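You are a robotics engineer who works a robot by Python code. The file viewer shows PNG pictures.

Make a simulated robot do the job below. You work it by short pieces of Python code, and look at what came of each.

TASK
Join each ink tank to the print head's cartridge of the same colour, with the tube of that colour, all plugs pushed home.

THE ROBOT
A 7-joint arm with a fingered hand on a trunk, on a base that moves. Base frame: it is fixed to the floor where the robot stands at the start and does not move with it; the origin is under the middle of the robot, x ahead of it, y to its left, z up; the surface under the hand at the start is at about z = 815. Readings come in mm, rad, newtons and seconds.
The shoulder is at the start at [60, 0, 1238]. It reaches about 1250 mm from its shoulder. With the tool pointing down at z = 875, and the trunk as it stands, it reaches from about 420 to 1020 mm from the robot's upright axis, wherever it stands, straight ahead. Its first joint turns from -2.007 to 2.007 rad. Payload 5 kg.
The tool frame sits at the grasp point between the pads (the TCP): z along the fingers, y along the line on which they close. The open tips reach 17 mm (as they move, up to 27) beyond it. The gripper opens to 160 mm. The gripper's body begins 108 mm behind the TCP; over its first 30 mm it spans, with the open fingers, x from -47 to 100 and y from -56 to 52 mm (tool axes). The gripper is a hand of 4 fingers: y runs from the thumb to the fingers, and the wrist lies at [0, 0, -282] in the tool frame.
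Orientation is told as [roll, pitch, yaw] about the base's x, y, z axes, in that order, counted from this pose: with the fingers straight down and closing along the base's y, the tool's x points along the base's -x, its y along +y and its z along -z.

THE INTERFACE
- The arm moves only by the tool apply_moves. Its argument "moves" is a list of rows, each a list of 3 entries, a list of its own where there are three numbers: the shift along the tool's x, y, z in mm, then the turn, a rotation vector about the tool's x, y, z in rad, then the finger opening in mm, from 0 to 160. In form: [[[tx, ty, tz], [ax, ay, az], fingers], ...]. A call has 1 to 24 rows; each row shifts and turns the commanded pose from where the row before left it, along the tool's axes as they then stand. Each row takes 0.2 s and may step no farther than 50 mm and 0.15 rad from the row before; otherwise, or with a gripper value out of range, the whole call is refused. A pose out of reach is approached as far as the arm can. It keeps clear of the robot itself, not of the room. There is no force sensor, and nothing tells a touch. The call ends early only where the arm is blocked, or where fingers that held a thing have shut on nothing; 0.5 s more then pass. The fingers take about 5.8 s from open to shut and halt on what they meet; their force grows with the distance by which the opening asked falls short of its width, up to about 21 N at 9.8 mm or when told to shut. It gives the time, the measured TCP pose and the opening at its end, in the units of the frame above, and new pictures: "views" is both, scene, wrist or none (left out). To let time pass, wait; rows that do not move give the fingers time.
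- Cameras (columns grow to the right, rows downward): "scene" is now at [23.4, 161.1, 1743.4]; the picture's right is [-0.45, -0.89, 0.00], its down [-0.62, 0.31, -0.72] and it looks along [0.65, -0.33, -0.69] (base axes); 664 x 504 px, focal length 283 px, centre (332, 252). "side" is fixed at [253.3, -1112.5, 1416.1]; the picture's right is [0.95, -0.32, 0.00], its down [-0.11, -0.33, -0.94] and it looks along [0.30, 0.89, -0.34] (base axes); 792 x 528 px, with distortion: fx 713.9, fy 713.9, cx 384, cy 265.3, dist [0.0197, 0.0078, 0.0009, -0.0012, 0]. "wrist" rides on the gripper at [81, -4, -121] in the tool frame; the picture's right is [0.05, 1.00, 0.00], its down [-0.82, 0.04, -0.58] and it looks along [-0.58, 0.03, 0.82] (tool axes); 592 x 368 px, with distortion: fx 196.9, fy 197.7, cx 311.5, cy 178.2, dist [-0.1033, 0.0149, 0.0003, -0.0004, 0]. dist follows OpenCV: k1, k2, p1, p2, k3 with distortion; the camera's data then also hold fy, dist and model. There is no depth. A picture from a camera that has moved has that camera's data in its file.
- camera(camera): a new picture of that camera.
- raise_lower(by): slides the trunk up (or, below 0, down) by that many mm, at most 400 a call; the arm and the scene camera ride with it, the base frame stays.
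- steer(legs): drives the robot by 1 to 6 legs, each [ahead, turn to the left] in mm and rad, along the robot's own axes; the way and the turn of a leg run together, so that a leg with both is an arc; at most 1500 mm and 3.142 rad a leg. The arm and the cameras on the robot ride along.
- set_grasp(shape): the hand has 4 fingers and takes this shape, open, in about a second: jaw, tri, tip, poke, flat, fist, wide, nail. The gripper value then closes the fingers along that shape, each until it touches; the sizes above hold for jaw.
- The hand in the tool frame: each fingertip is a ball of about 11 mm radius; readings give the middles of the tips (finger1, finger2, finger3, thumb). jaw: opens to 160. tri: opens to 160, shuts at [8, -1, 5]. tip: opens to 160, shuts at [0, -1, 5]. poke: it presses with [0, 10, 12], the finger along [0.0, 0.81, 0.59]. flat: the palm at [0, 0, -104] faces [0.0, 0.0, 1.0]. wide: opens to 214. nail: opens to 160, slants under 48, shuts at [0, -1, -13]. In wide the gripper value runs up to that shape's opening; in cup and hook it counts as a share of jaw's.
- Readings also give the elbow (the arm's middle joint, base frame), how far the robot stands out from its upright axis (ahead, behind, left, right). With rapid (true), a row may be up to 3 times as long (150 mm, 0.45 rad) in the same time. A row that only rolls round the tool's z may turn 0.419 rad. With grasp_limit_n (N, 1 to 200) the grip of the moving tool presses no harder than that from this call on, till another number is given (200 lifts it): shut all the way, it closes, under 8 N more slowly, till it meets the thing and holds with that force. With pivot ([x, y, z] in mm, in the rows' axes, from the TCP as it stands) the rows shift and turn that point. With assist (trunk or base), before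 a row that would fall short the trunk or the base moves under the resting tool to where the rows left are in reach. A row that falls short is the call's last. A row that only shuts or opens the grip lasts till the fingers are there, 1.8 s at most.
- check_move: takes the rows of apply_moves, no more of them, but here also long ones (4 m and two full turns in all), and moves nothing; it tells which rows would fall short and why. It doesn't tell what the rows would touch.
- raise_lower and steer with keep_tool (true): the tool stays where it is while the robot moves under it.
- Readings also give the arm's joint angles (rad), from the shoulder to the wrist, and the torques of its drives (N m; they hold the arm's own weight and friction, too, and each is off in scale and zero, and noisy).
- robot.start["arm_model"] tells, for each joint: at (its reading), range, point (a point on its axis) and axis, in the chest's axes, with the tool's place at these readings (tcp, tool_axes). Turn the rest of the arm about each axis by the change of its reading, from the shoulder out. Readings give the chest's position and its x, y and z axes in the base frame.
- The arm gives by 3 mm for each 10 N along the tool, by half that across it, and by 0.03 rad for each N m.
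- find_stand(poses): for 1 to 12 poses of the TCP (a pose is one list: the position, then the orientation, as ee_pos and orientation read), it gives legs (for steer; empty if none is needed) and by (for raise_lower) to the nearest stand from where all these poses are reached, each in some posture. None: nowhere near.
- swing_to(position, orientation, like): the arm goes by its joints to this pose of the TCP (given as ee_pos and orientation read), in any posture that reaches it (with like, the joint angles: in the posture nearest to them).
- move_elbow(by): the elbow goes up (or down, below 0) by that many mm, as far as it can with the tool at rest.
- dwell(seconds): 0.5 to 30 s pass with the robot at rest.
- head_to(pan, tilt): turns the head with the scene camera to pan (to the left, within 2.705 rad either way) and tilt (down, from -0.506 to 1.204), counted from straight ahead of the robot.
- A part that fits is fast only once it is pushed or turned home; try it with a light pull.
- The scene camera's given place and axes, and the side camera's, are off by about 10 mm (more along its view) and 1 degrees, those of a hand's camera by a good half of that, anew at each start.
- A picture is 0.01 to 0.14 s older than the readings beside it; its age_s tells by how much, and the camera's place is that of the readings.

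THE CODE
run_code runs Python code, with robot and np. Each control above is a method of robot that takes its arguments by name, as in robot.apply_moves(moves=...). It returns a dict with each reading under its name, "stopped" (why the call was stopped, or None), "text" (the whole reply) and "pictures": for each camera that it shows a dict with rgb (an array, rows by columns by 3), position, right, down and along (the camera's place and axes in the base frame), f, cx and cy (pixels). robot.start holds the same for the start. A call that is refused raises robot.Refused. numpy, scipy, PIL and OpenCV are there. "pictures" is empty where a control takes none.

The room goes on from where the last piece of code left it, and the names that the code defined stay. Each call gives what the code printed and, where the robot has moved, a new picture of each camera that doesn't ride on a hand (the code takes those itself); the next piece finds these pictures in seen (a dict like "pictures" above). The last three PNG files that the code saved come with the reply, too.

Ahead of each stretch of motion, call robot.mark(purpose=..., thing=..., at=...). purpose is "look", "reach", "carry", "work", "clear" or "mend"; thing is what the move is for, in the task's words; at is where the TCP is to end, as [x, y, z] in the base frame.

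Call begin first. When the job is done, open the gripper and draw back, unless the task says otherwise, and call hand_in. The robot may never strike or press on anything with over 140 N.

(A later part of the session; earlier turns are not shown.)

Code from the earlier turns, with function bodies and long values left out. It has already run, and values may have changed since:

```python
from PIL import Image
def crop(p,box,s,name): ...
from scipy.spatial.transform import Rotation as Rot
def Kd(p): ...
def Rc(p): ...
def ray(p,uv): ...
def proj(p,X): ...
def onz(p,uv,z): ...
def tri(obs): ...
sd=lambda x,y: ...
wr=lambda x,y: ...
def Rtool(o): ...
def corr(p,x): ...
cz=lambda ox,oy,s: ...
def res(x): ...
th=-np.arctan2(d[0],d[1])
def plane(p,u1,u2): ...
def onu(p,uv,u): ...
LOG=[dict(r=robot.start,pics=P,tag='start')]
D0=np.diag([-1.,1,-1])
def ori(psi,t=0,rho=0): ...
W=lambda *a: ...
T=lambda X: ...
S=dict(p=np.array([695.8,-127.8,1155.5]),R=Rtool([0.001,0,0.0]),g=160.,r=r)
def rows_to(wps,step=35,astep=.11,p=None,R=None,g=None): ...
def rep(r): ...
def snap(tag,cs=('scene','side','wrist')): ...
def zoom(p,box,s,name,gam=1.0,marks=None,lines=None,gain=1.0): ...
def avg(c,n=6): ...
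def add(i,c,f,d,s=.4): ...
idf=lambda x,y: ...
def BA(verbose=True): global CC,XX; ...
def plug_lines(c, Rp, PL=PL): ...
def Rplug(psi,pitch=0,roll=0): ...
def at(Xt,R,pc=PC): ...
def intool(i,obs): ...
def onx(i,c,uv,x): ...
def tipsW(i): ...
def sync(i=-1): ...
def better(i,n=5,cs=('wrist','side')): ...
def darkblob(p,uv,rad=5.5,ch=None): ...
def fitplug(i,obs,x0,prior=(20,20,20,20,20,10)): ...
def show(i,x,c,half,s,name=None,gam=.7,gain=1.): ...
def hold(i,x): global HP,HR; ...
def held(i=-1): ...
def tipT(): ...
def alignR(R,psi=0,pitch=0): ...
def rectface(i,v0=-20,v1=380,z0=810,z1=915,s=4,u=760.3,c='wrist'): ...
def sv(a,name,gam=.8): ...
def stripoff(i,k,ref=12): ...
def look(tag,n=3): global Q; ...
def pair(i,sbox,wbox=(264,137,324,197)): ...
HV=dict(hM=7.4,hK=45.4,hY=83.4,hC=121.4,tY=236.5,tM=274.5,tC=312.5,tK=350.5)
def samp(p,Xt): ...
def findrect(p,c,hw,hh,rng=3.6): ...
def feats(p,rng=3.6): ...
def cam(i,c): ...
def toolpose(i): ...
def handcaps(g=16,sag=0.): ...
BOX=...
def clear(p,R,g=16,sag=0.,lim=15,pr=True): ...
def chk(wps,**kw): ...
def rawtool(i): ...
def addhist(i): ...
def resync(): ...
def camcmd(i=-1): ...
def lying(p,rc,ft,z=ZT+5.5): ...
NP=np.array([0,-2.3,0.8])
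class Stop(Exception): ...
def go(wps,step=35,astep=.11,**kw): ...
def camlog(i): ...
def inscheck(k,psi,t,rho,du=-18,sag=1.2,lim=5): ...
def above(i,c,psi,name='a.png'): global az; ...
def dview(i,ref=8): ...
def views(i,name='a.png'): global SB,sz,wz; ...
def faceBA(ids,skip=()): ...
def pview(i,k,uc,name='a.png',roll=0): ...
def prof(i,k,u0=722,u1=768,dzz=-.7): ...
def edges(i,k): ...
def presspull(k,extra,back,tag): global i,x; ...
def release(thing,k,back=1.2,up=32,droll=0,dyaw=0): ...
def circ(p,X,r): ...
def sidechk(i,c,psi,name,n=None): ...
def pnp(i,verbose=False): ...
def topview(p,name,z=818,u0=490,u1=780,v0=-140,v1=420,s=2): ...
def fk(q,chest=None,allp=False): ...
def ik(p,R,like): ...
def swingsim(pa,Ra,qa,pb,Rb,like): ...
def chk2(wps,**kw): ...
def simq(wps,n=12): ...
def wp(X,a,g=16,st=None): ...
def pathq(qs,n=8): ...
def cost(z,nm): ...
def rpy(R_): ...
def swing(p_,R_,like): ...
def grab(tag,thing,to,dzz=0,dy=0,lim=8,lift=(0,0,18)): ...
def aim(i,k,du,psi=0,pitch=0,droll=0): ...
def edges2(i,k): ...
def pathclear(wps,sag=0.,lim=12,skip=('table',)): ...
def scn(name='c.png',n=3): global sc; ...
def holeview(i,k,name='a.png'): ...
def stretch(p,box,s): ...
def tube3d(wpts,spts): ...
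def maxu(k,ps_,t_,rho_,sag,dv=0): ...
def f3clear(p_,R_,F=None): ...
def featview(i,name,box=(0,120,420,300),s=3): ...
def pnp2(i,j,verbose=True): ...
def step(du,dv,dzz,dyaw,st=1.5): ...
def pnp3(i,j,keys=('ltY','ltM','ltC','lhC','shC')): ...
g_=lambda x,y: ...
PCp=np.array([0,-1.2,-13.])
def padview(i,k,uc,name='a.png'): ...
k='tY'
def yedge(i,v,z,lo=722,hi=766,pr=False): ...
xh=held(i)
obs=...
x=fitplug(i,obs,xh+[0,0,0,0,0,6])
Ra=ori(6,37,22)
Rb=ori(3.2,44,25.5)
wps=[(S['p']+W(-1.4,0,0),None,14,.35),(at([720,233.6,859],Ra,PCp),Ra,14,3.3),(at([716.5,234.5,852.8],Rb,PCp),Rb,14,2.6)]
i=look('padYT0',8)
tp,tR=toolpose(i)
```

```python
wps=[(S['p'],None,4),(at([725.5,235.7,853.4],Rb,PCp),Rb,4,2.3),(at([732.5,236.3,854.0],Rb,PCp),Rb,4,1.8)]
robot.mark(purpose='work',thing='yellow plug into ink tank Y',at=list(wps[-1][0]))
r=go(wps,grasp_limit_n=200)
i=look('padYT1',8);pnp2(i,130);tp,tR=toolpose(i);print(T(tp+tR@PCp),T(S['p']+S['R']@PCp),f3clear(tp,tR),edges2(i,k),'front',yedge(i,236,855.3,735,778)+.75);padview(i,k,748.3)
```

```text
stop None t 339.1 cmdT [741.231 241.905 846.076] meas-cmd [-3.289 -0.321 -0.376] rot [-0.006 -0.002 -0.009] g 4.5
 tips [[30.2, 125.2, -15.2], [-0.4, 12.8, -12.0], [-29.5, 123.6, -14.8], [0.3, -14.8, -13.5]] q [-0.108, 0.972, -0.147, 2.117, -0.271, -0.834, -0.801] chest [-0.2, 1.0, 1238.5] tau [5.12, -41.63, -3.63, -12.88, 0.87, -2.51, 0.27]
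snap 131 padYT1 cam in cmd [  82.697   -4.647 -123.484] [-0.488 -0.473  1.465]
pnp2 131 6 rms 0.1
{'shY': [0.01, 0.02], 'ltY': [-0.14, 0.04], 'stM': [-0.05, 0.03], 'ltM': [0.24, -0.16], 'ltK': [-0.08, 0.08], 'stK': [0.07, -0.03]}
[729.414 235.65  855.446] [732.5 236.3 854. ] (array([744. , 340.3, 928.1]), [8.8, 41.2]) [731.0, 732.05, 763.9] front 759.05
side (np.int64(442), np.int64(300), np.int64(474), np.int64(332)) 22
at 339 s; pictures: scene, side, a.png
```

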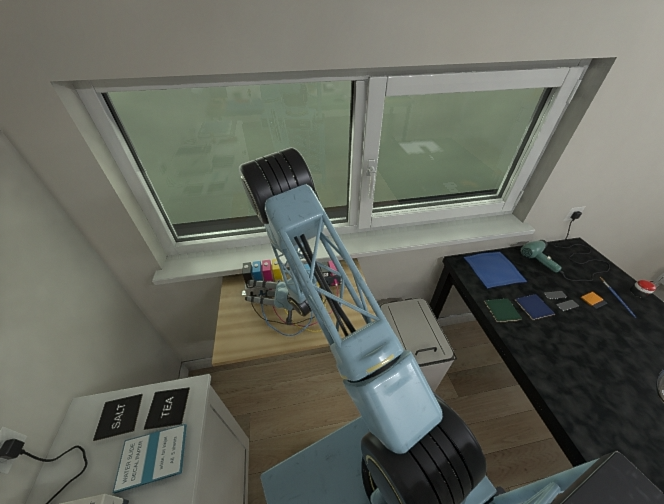

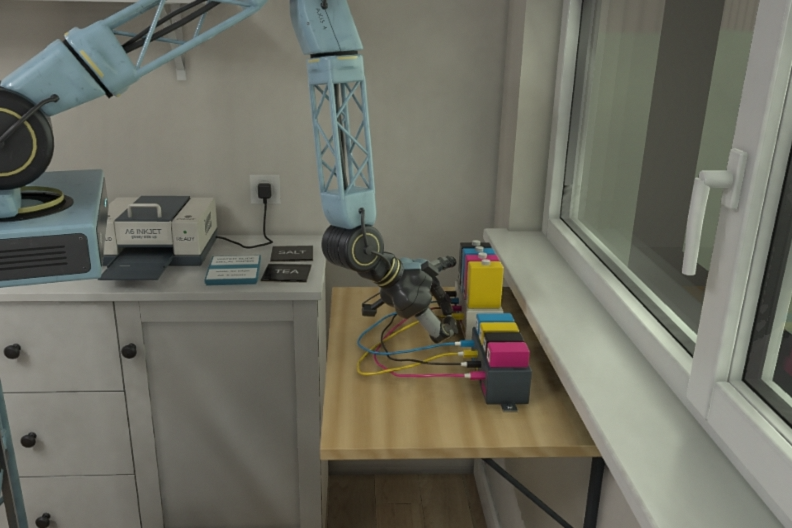

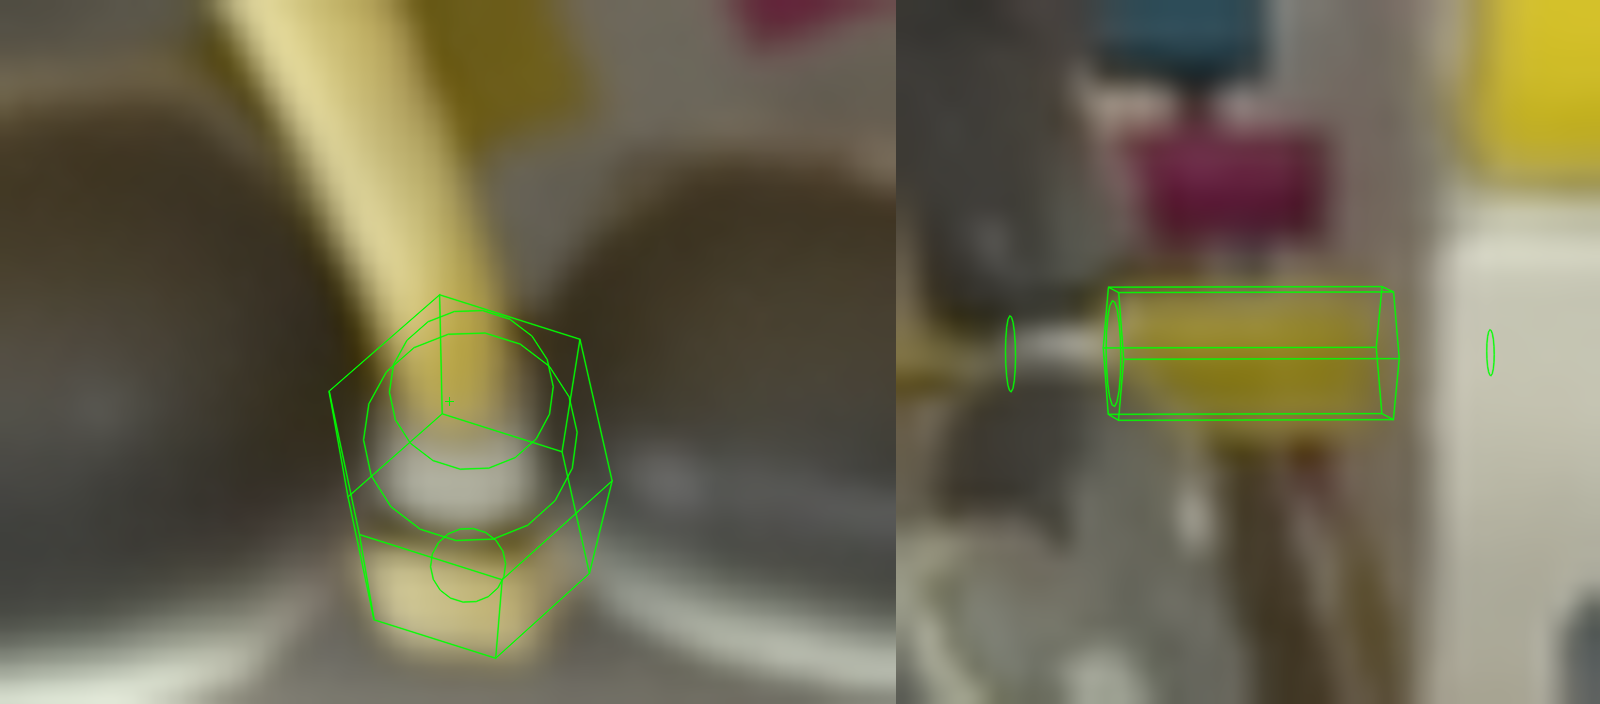

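```python
p1=S['p']+W(2.9,0.4,-0.2)
robot.mark(purpose='work',thing='yellow plug into ink tank Y',at=list(p1))
r=go([(p1,None,4,1.5)])
i=look('padYT2',8);pnp2(i,131,False);tp,tR=toolpose(i);print(T(tp+tR@PCp),T(S['p']+S['R']@PCp),f3clear(tp,tR),edges2(i,k),'front',yedge(i,236,855.3,735,778)+.75);padview(i,k,748.3)
```

```text
stop None t 339.8 cmdT [744.131 242.305 845.876] meas-cmd [-5.434 -0.815  0.824] rot [-0.006 -0.002 -0.009] g 4.8
 tips [[30.2, 125.2, -15.2], [-0.4, 12.8, -12.0], [-29.5, 123.6, -14.8], [0.3, -14.8, -13.5]] q [-0.108, 0.974, -0.147, 2.114, -0.272, -0.831, -0.801] chest [-0.5, 1.1, 1238.5] tau [4.87, -41.72, -5.14, -17.1, 1.32, -2.95, 0.31]
snap 132 padYT2 cam in cmd [  84.138   -3.763 -124.906] [-0.489 -0.472  1.463]
pnp2 132 6 rms 0.11
[730.789 235.79  855.616] [735.4 236.7 853.8] (array([745.4, 340.5, 928.3]), [7.4, 41.0]) [723.35, 733.75, 763.95] front 760.15
side (np.int64(442), np.int64(300), np.int64(474), np.int64(332)) 22
at 340 s; pictures: scene, side, a.png
```

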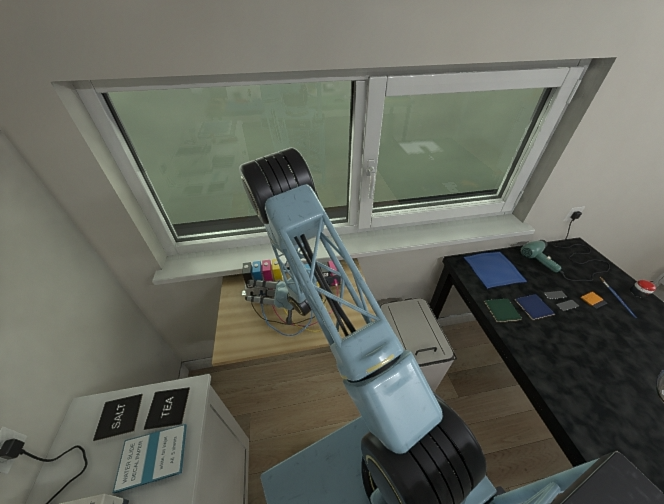

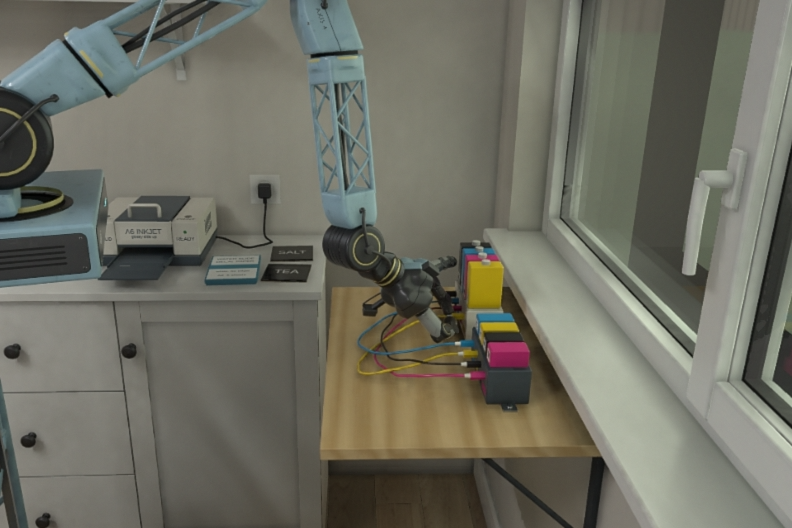

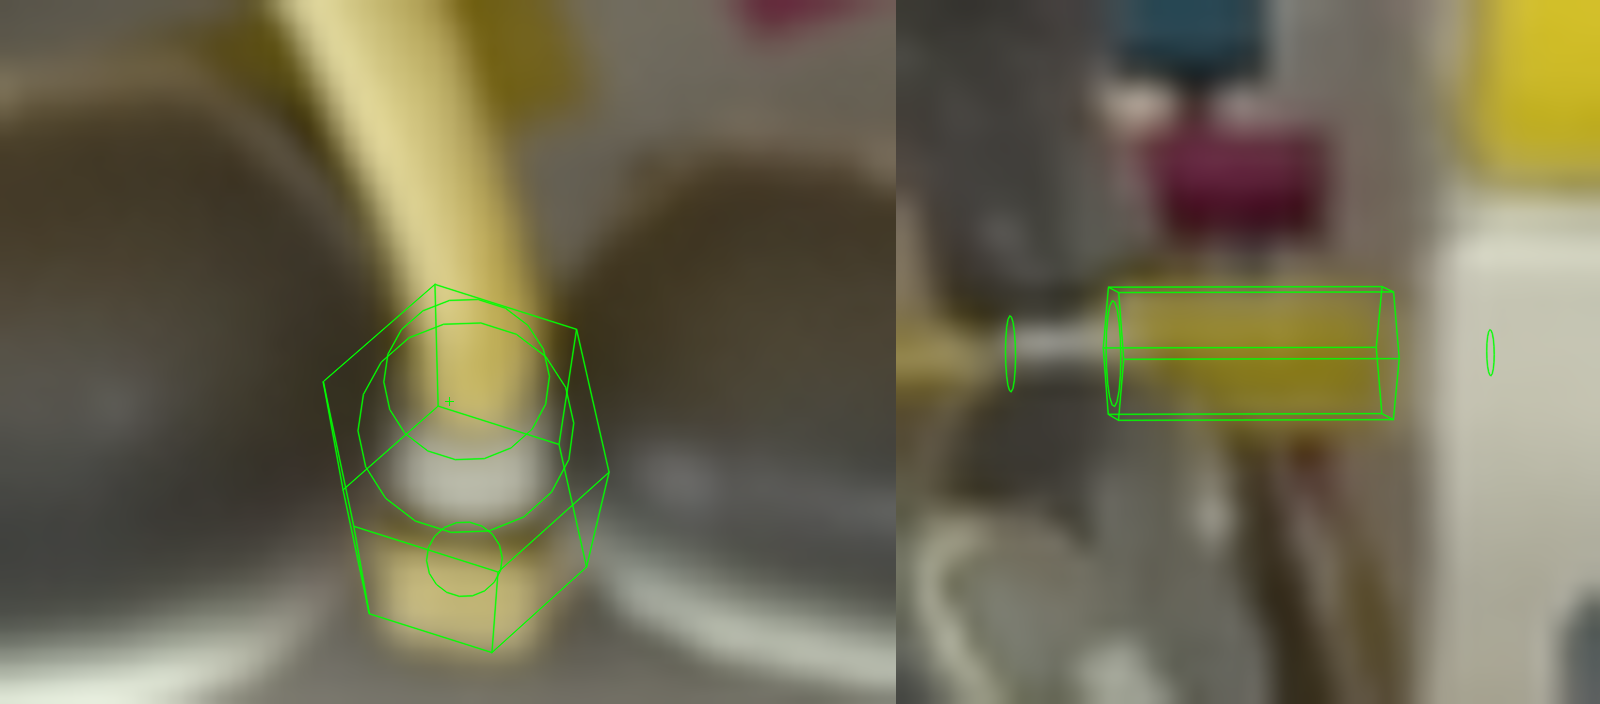

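```python
p1=S['p']+W(1.6,0,-0.2)
robot.mark(purpose='work',thing='yellow plug into ink tank Y',at=list(p1))
r=go([(p1,None,4,.9)])
i=look('padYT3',8);pnp2(i,132,False);tp,tR=toolpose(i);print(T(tp+tR@PCp),T(S['p']+S['R']@PCp),f3clear(tp,tR),edges2(i,k),'front',yedge(i,236,855.3,735,778)+.75);padview(i,k,748.3)
```

```text
stop None t 340.4 cmdT [745.731 242.305 845.676] meas-cmd [-5.343 -1.263  0.324] rot [-0.006 -0.002 -0.003] g 5.8
 tips [[30.2, 125.2, -15.2], [-0.4, 12.8, -12.0], [-29.5, 123.6, -14.8], [0.3, -14.8, -13.5]] q [-0.108, 0.974, -0.147, 2.112, -0.274, -0.831, -0.801] chest [0.1, 0.4, 1238.2] tau [5.42, -42.6, -5.27, -17.89, 1.65, -3.26, 0.22]
snap 133 padYT3 cam in cmd [  84.923   -3.889 -125.594] [-0.489 -0.472  1.463]
pnp2 133 10 rms 0.31
[731.33  235.647 855.267] [737.  236.7 853.6] (array([745.7, 340.3, 928. ]), [7.1, 40.6]) [726.5, 736.75, 764.0] front 760.45
side (np.int64(442), np.int64(300), np.int64(474), np.int64(332)) 22
at 340 s; pictures: scene, side, a.png
```

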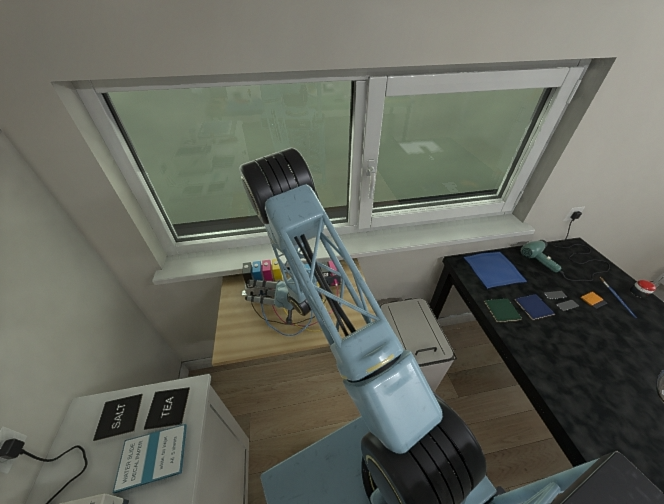

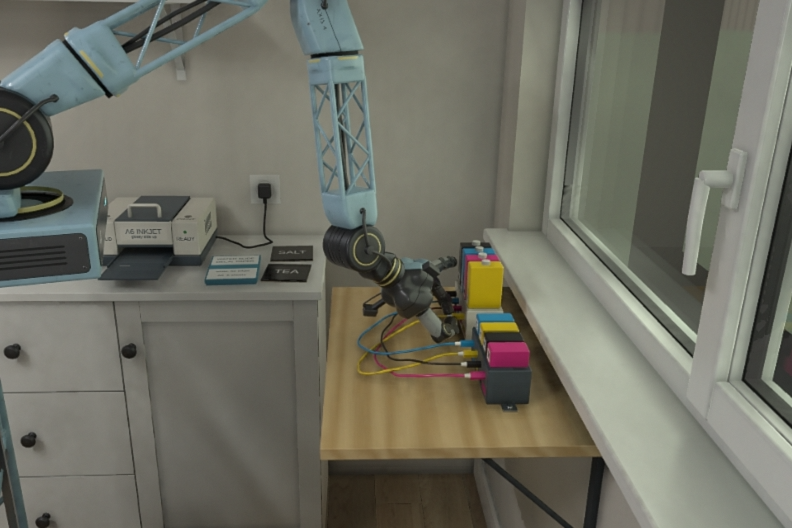

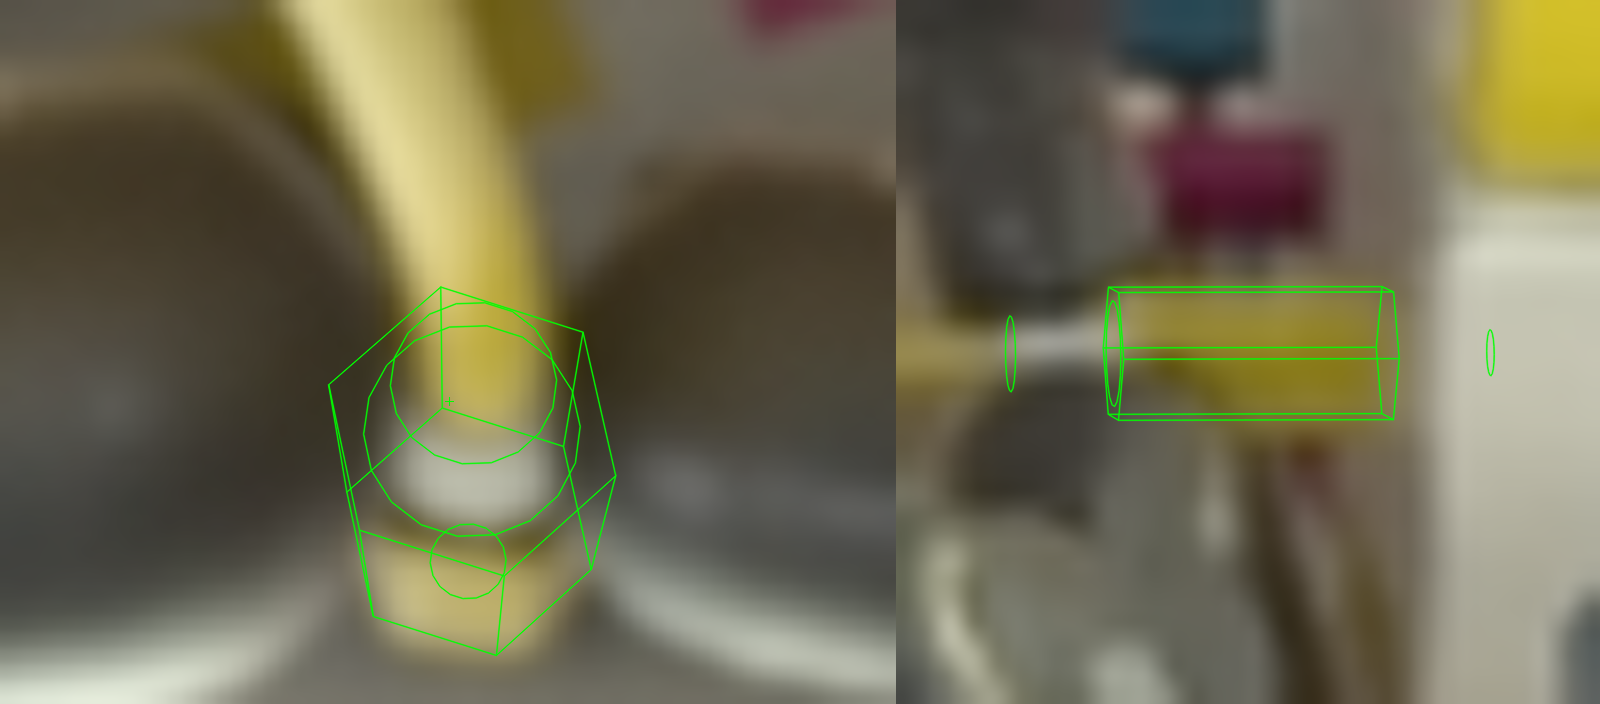

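```python
p1=S['p']+W(-9.5,0.1,0.3)
robot.mark(purpose='work',thing='yellow plug in ink tank Y (light pull)',at=list(p1))
r=go([(p1,None,4,3.2)])
i=look('padYT4',8);pnp2(i,133,False);tp,tR=toolpose(i);print(T(tp+tR@PCp),T(S['p']+S['R']@PCp),f3clear(tp,tR),edges2(i,k),'front',yedge(i,236,855.3,735,778)+.75);padview(i,k,748.3)
```

```text
stop None t 341.4 cmdT [736.231 242.405 845.976] meas-cmd [ 0.007 -0.688 -0.376] rot [-0.004 -0.003 -0.004] g 2.8
 tips [[30.2, 125.2, -15.2], [-0.4, 13.4, -11.3], [-29.5, 123.6, -14.8], [0.0, -15.8, -13.7]] q [-0.112, 0.972, -0.147, 2.122, -0.267, -0.838, -0.803] chest [0.2, 0.6, 1237.6] tau [3.48, -36.83, -2.02, -7.95, -0.01, -1.16, 0.49]
snap 134 padYT4 cam in cmd [  80.873   -4.024 -120.694] [-0.489 -0.475  1.465]
pnp2 134 6 rms 0.32
[724.392 235.336 855.78 ] [727.5 236.8 853.9] (array([738.9, 340.3, 928. ]), [13.9, 43.0]) [723.2, 733.35, 764.0] front 760.2
side (np.int64(442), np.int64(300), np.int64(474), np.int64(332)) 22
at 341 s; pictures: scene, side, a.png
```

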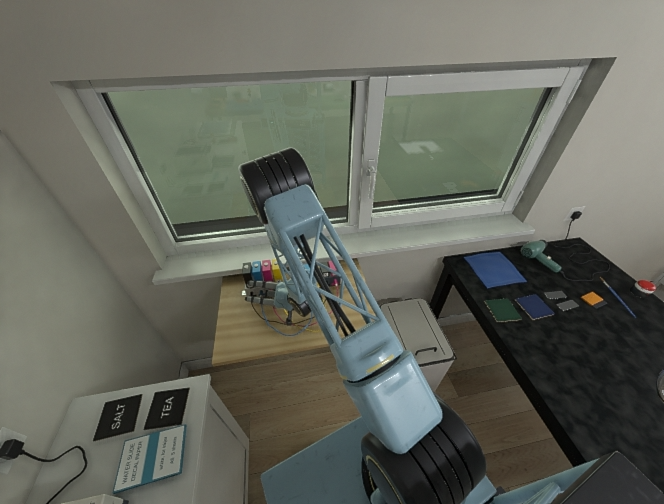

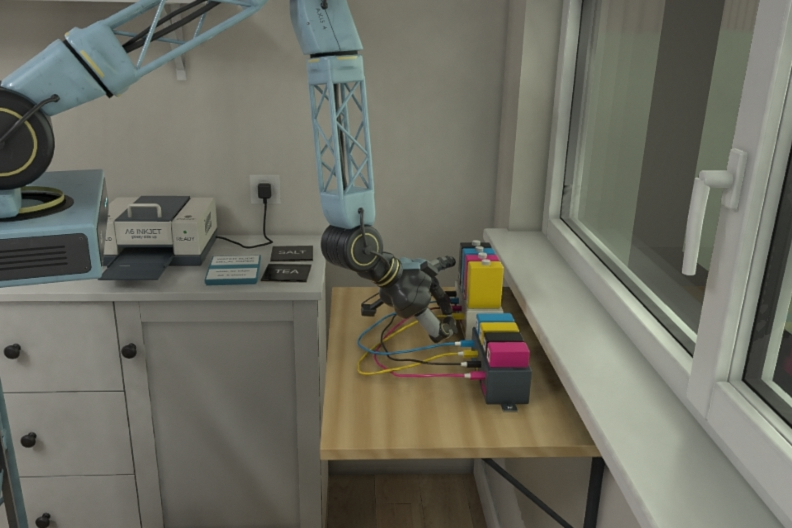

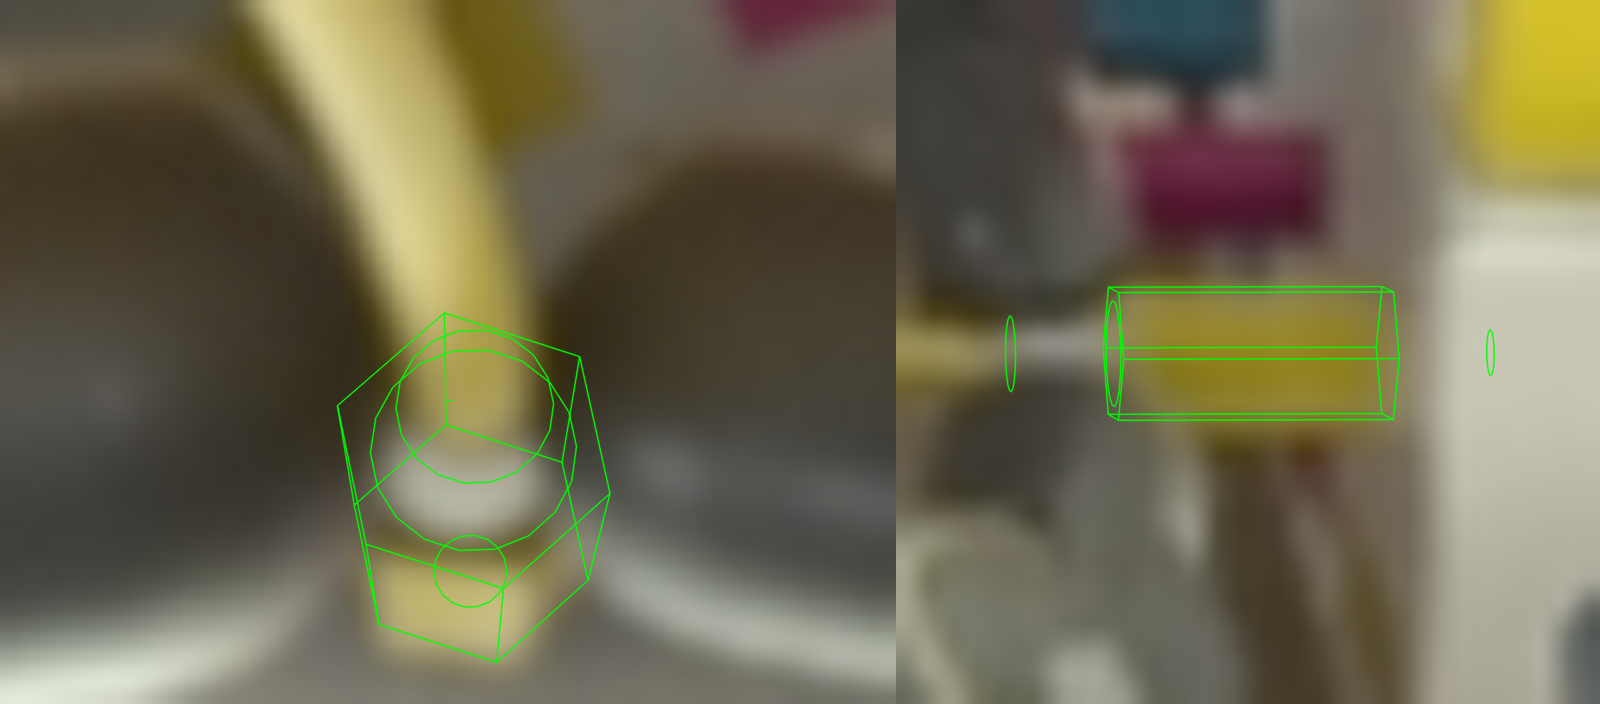

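```python
BOX['pY']=([727,230,849.5],[760,243,862.3])
R1=S['R'].copy();u_=T(-R1[:,2]);u_[0]=0;u_/=np.linalg.norm(u_)
p1=S['p']+W(u_*2.5+[-2.5,0,0]);p2=p1+W(u_*30+[-11,0,0])
rel=[(p1,None,13,1.2),(p2,R1,13,9),wp([690,190,925],(1,22,6),50,14)]
print(pathclear(rel,0,12),chk2(rel))
robot.mark(purpose='clear',thing='yellow plug in ink tank Y',at=list(rel[-1][0]))
r=go(rel)
i=look('clear1',10)
for kk in HV: print(kk,edges2(i,kk))
Image.fromarray(zoom(LOG[i]['pics']['wrist'],(40,30,560,260),3,None,.5,gain=1.2)).save('a.png')
Image.fromarray(zoom(LOG[i]['pics']['side'],(420,280,520,390),10,None,.7,gain=1.2)).save('b.png')
```

```text
[734. 241. 848.] {'pM:f20': -2.5, 'pY:th0': -1.8, 'pY:f20': -0.9, 'atM:f20': -0.6, 'pM:f21': 3.7, 'atM:f21': 6.8, 'table:th1': 10.6, 'table:th0': 10.6, 'tanks:f30': 10.7}
[723. 227. 875.] {'pY:f20': -1.2, 'pY:th0': 0.1, 'pM:f20': 2.5, 'atM:f20': 3.6, 'pM:f21': 8.3, 'atM:f21': 10.5}
[690. 192. 926.] {}
-2.5 every row is in reach
stop None t 344.5 cmdT [689.662 192.204 925.978] meas-cmd [-0.226 -1.063  0.322] rot [ 0.     0.001 -0.001] g 49.7
 tips [[30.2, 125.2, -15.2], [-0.1, 35.3, -10.0], [-29.5, 123.6, -14.8], [-0.6, -37.7, -11.6]] q [-0.028, 0.668, -0.045, 2.115, -0.545, -0.045, -0.738] chest [0.3, 0.6, 1237.6] tau [3.89, -35.08, -0.41, -13.4, -0.14, -0.56, 0.38]
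snap 135 clear1 cam in cmd [  80.714   -5.231 -122.588] [-0.49  -0.468  1.468]
hM [726.15, 735.8, 759.35]
hK [725.8, 735.7, 759.4]
hY [726.2, 735.05, 760.25]
hC [726.05, 736.2, 757.35]
tY [727.0, 735.95, 760.55]
tM [726.7, 736.5, 760.25]
tC [726.75, 736.15, 759.95]
tK [726.25, 736.4, 760.35]
at 344 s; pictures: scene, side, a.png, b.png
```

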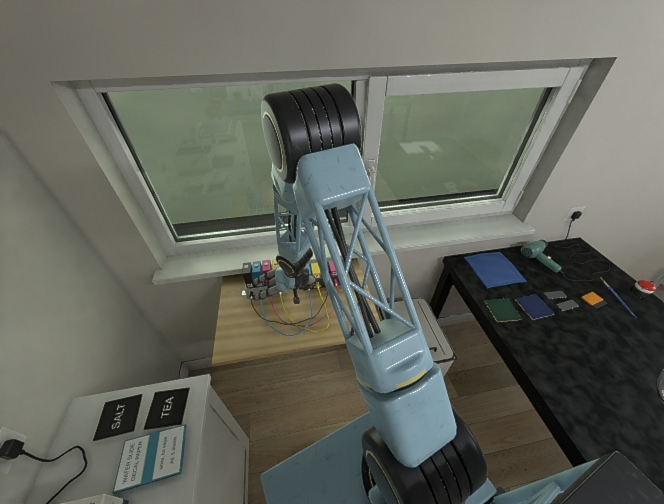

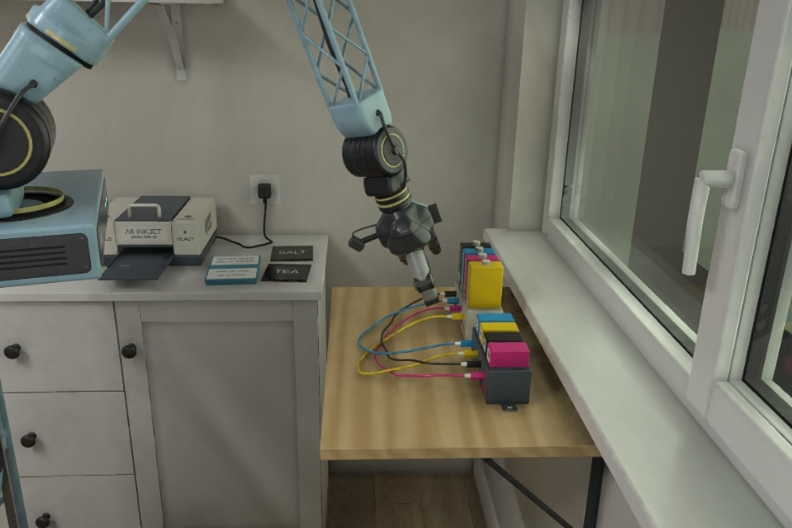

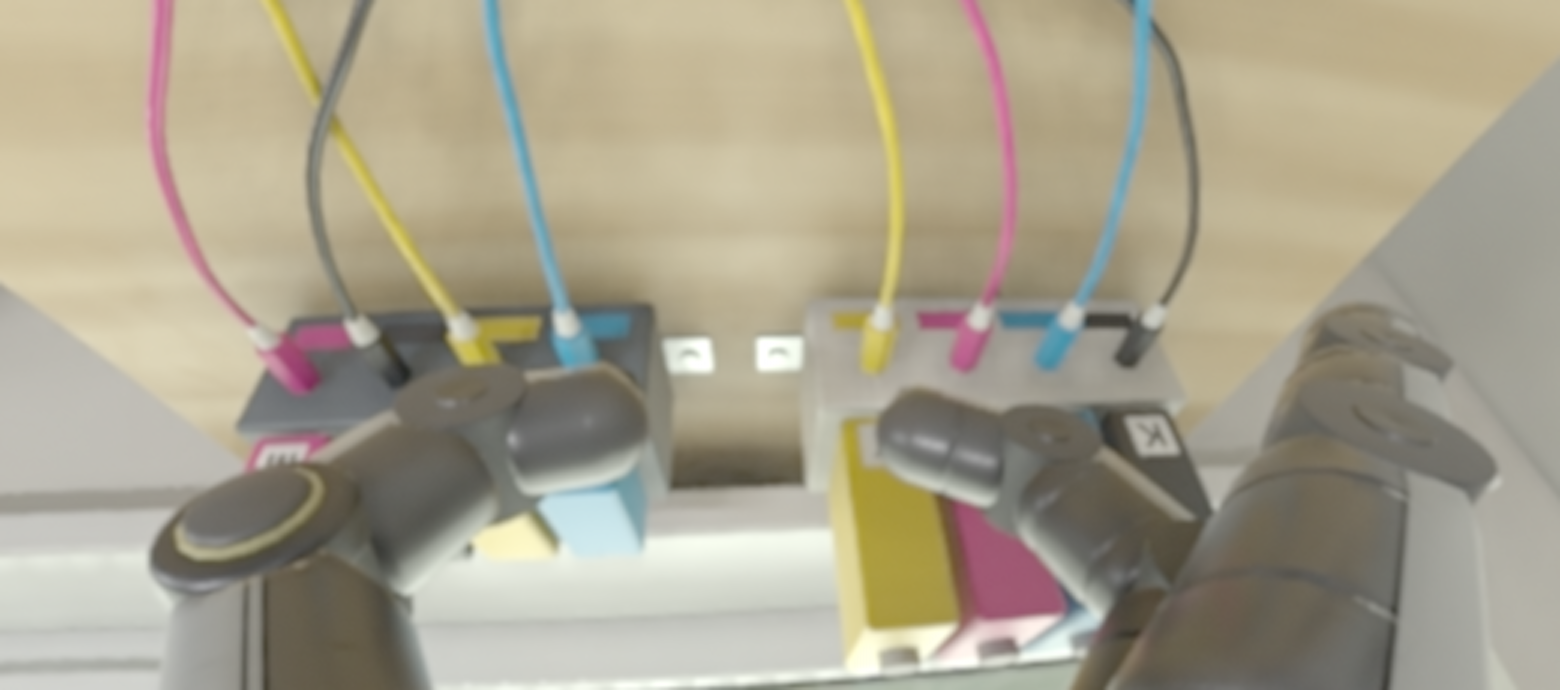

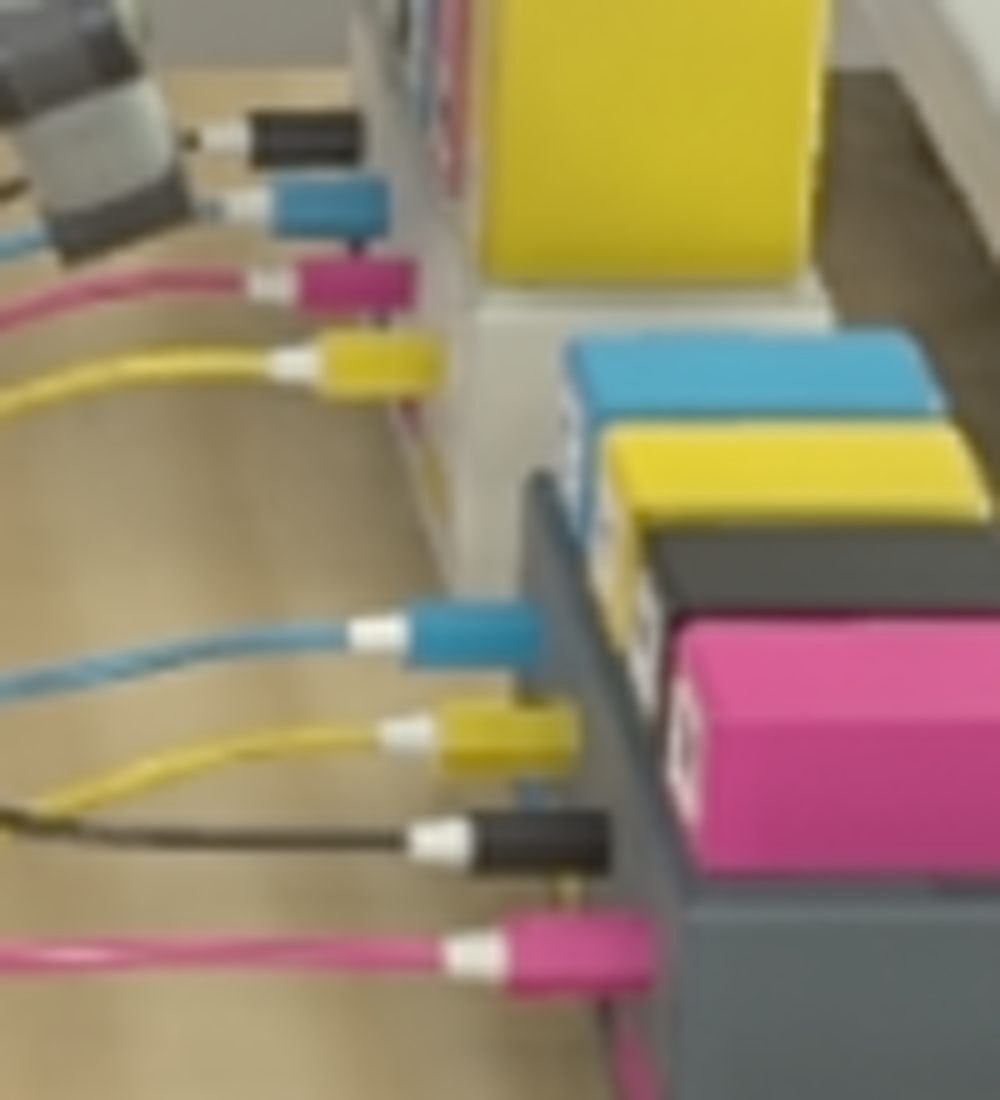

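```python
for kk,tags in (('hM','MH'),('hK','KH'),('hY','YH')):
    for j,L in enumerate(LOG):
        if tags in L['tag'] and 'pre'+tags!=L['tag']: print(kk,j,L['tag'],edges2(j,kk))
print([(j,L['tag']) for j,L in enumerate(LOG[:60])])
for kk in ('hC','tC','tK'):
    print(kk,[(j,edges2(j,kk)) for j in (60,82,92,119,135)])
wps=[wp([640,180,1010],(0,20,0),120,17)]
print(pathclear(wps,0,25),chk2(wps))
robot.mark(purpose='clear',thing='ink tubes',at=list(wps[-1][0]))
r=go(wps)
i=look('final',10)
for kk in HV: print(kk,edges2(i,kk))
Image.fromarray(zoom(LOG[i]['pics']['wrist'],(120,0,460,230),4,None,.5,gain=1.1)).save('a.png')
Image.fromarray(zoom(LOG[i]['pics']['side'],(340,230,550,420),6,None,.6,gain=1.2)).save('b.png')
```

```text
hM 98 pushMH1 [724.65, 740.0, 758.7]
hM 99 pushMH2 [725.95, 736.6, 756.05]
hM 100 pullMH [730.05, 736.8, 756.15]
hM 101 pullMH2 [731.0, 733.15, 756.05]
hM 102 relMH [726.15, 735.8, 763.55]
hK 87 pushKH1 [727.75, 734.65, 757.85]
hK 88 pushKH2 [730.2, 738.7, 756.05]
hK 89 pushKH3 [728.7, 732.55, 759.4]
hK 90 pullKH [731.0, 735.65, 759.35]
hK 91 relKH [725.9, 735.7, 759.4]
hY 66 pushYH1 [725.5, 733.1, 759.1]
hY 67 pushYH2 [728.2, 734.7, 760.1]
hY 68 pullYH [728.0, 734.6, 758.8]
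hY 69 relYH [726.6, 737.4, 758.75]
hY 70 regripYH [723.05, 733.75, 758.7]
hY 71 repressYH [728.55, 739.1, 758.85]
hY 72 levelYH [730.6, 740.0, 761.2]
hY 73 neutralYH [723.05, 740.0, 760.05]
hY 74 relYH2 [724.45, 737.4, 760.1]
[(0, 'start'), (1, 'nail'), (2, 'way1'), (3, 'aboveKL'), (4, 'downKL'), (5, 'shutKL'), (6, 'liftKL'), (7, 'nailKL'), (8, 'downKL2'), (9, 'shutKL2'), (10, 'liftKL2'), (11, 'firmKL2'), (12, 'preKT'), (13, 'atKT'), (14, 'push1'), (15, 'push2'), (16, 'push3'), (17, 'push4'), (18, 'push5'), (19, 'pull'), (20, 'prerake'), (21, 'rake1'), (22, 'rake2'), (23, 'aboveCR'), (24, 'downCR'), (25, 'shutCR'), (26, 'liftCR'), (27, 'upCR'), (28, 'upCR2'), (29, 'layC'), (30, 'layC2'), (31, 'layC3'), (32, 'aboveCL'), (33, 'downCL'), (34, 'shutCL'), (35, 'liftCL'), (36, 'preCT'), (37, 'aboveCL2'), (38, 'downCL2'), (39, 'shutCL2'), (40, 'liftCL2'), (41, 'preCT'), (42, 'pushCT1'), (43, 'pushCT2'), (44, 'pushCT3'), (45, 'pullCT'), (46, 'aboveCR2'), (47, 'downCR2'), (48, 'shutCR2'), (49, 'liftCR2'), (50, 'preCH'), (51, 'pushCH1'), (52, 'pushCH2'), (53, 'pullCH'), (54, 'prerakeY'), (55, 'rakedY'), (56, 'yR after rake'), (57, 'm behind'), (58, 'm pushed'), (59, 'm raked')]
hC [(60, [726.1, 736.25, 759.75]), (82, [726.05, 736.15, 757.45]), (92, [731.0, 732.05, 764.0]), (119, [726.05, 736.15, 757.55]), (135, [726.05, 736.2, 757.35])]
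tC [(60, [727.05, 736.05, 759.9]), (82, [727.15, 736.05, 759.95]), (92, [730.35, 732.05, 756.05]), (119, [726.95, 736.05, 759.9]), (135, [726.75, 736.15, 759.95])]
tK [(60, [726.25, 736.4, 760.35]), (82, [726.15, 736.35, 760.35]), (92, [731.0, 732.05, 762.15]), (119, [726.2, 736.35, 760.4]), (135, [726.25, 736.4, 760.35])]
[ 640.  182. 1011.] {}
99 every row is in reach
stop None t 346.1 cmdT [ 639.726  182.3   1010.752] meas-cmd [-1.089  0.204  0.848] rot [ 0.002 -0.004 -0.003] g 118.5
 tips [[30.2, 125.2, -15.2], [0.9, 69.9, 7.0], [-29.5, 123.6, -14.8], [0.6, -71.1, 4.2]] q [-0.11, 0.463, -0.07, 2.203, -0.538, 0.162, -0.714] chest [0.2, 0.3, 1237.6] tau [4.63, -28.78, -0.83, -14.53, -0.17, -0.35, 0.17]
snap 136 final cam in cmd [  82.704   -4.795 -120.502] [-0.495 -0.471  1.471]
hM [726.1, 735.8, 759.35]
hK [725.75, 735.7, 759.4]
hY [726.2, 735.1, 760.25]
hC [726.05, 736.2, 757.3]
tY [727.05, 735.95, 760.65]
tM [726.75, 736.35, 760.2]
tC [727.1, 736.1, 759.9]
tK [726.15, 736.4, 760.4]
at 346 s; pictures: scene, side, a.png, b.png
```

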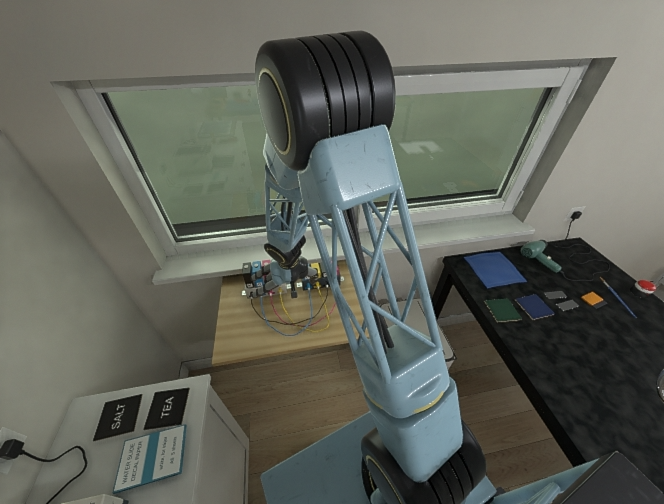

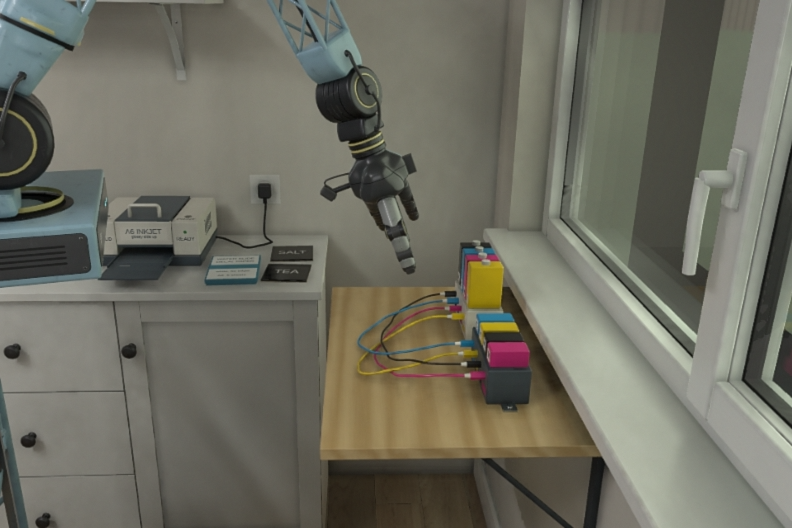

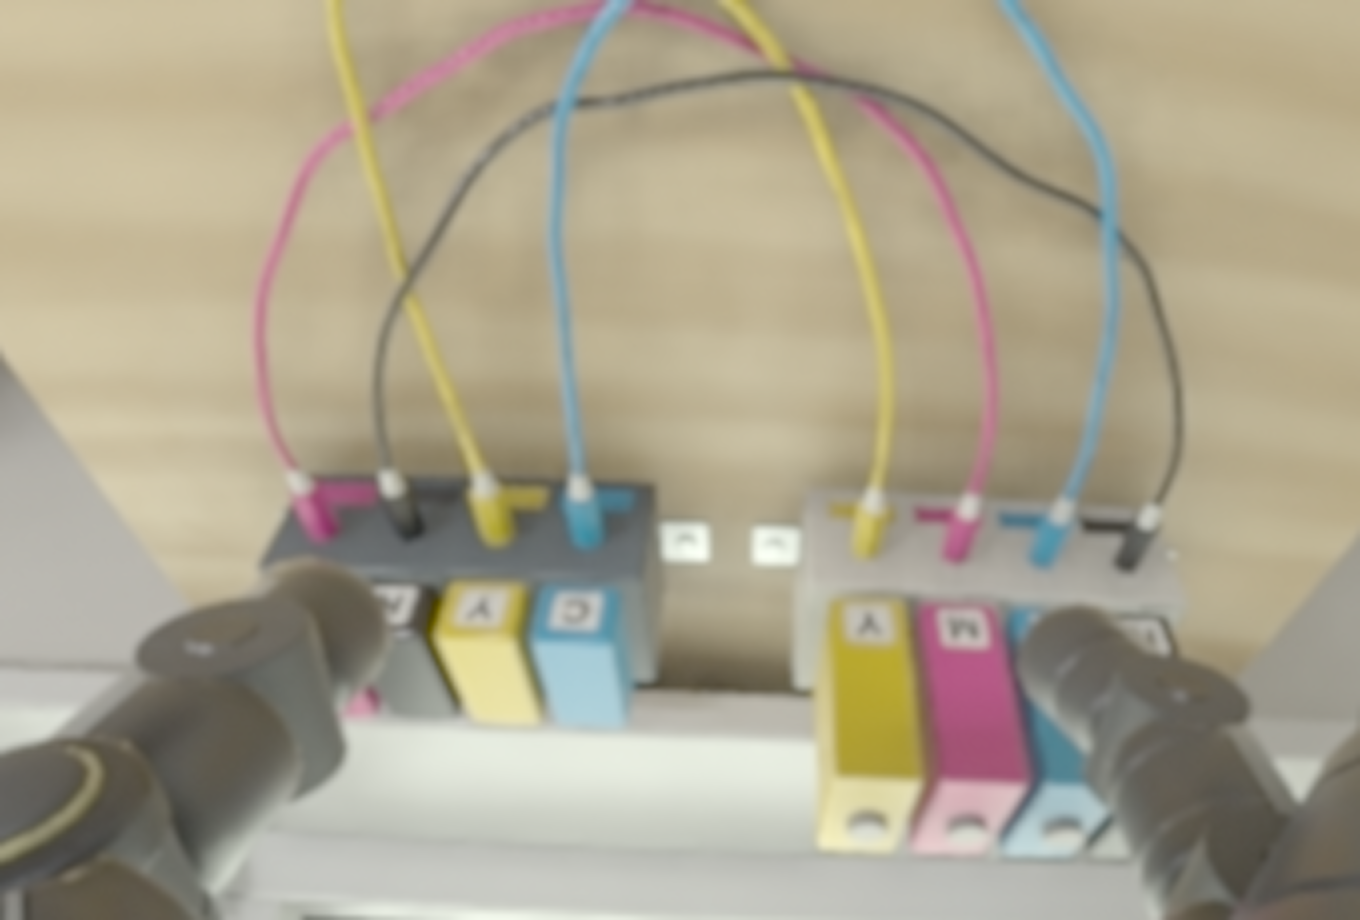

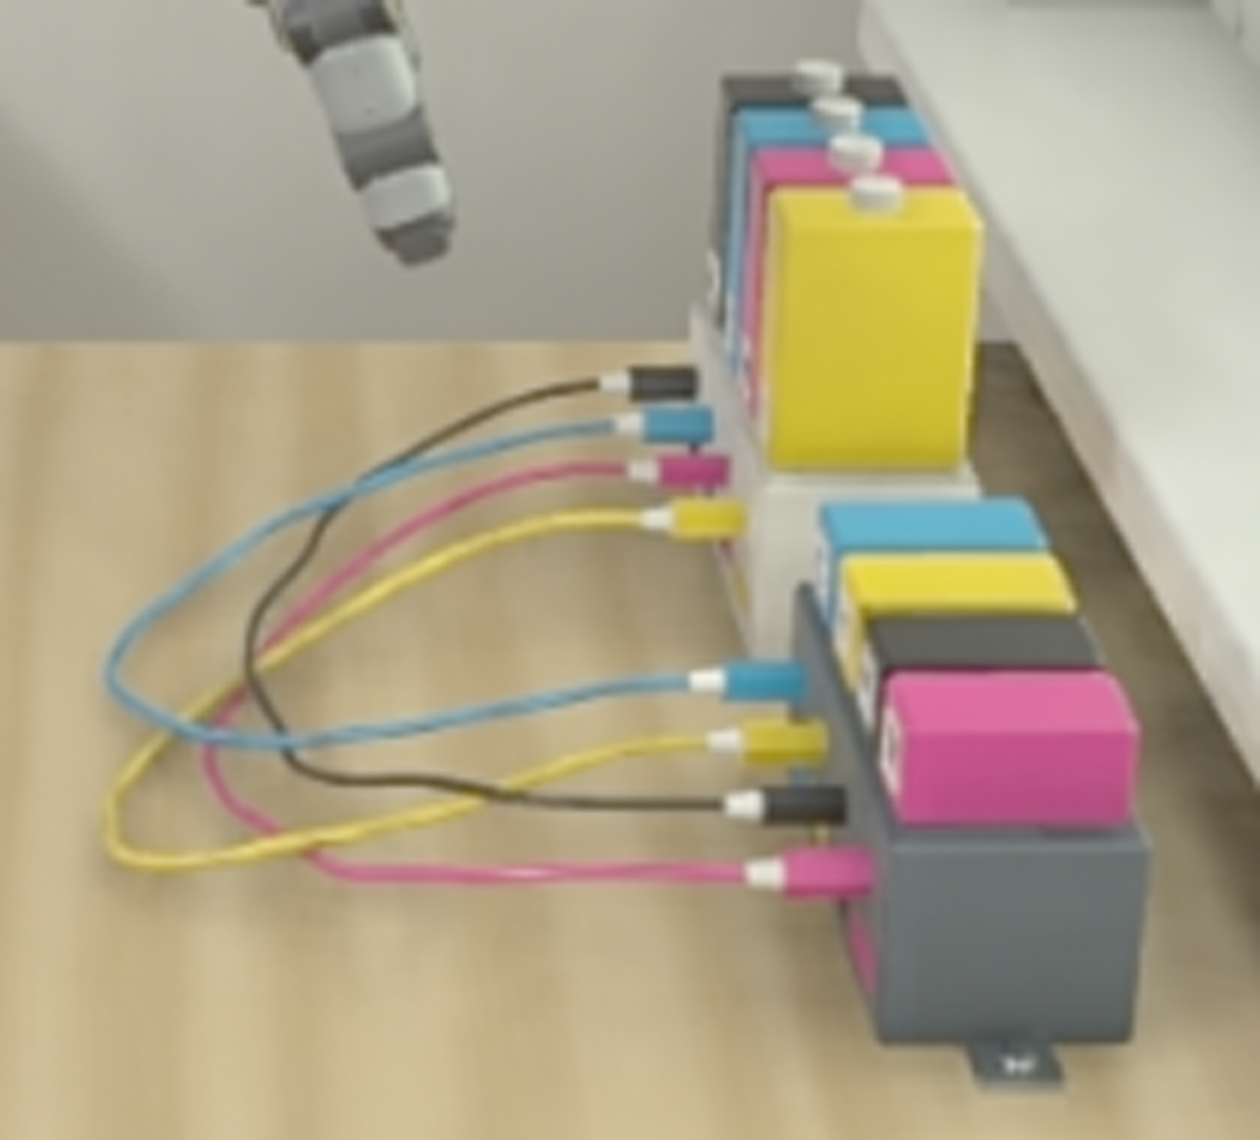

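Request:
hand_in()

```text
Handed in.
```

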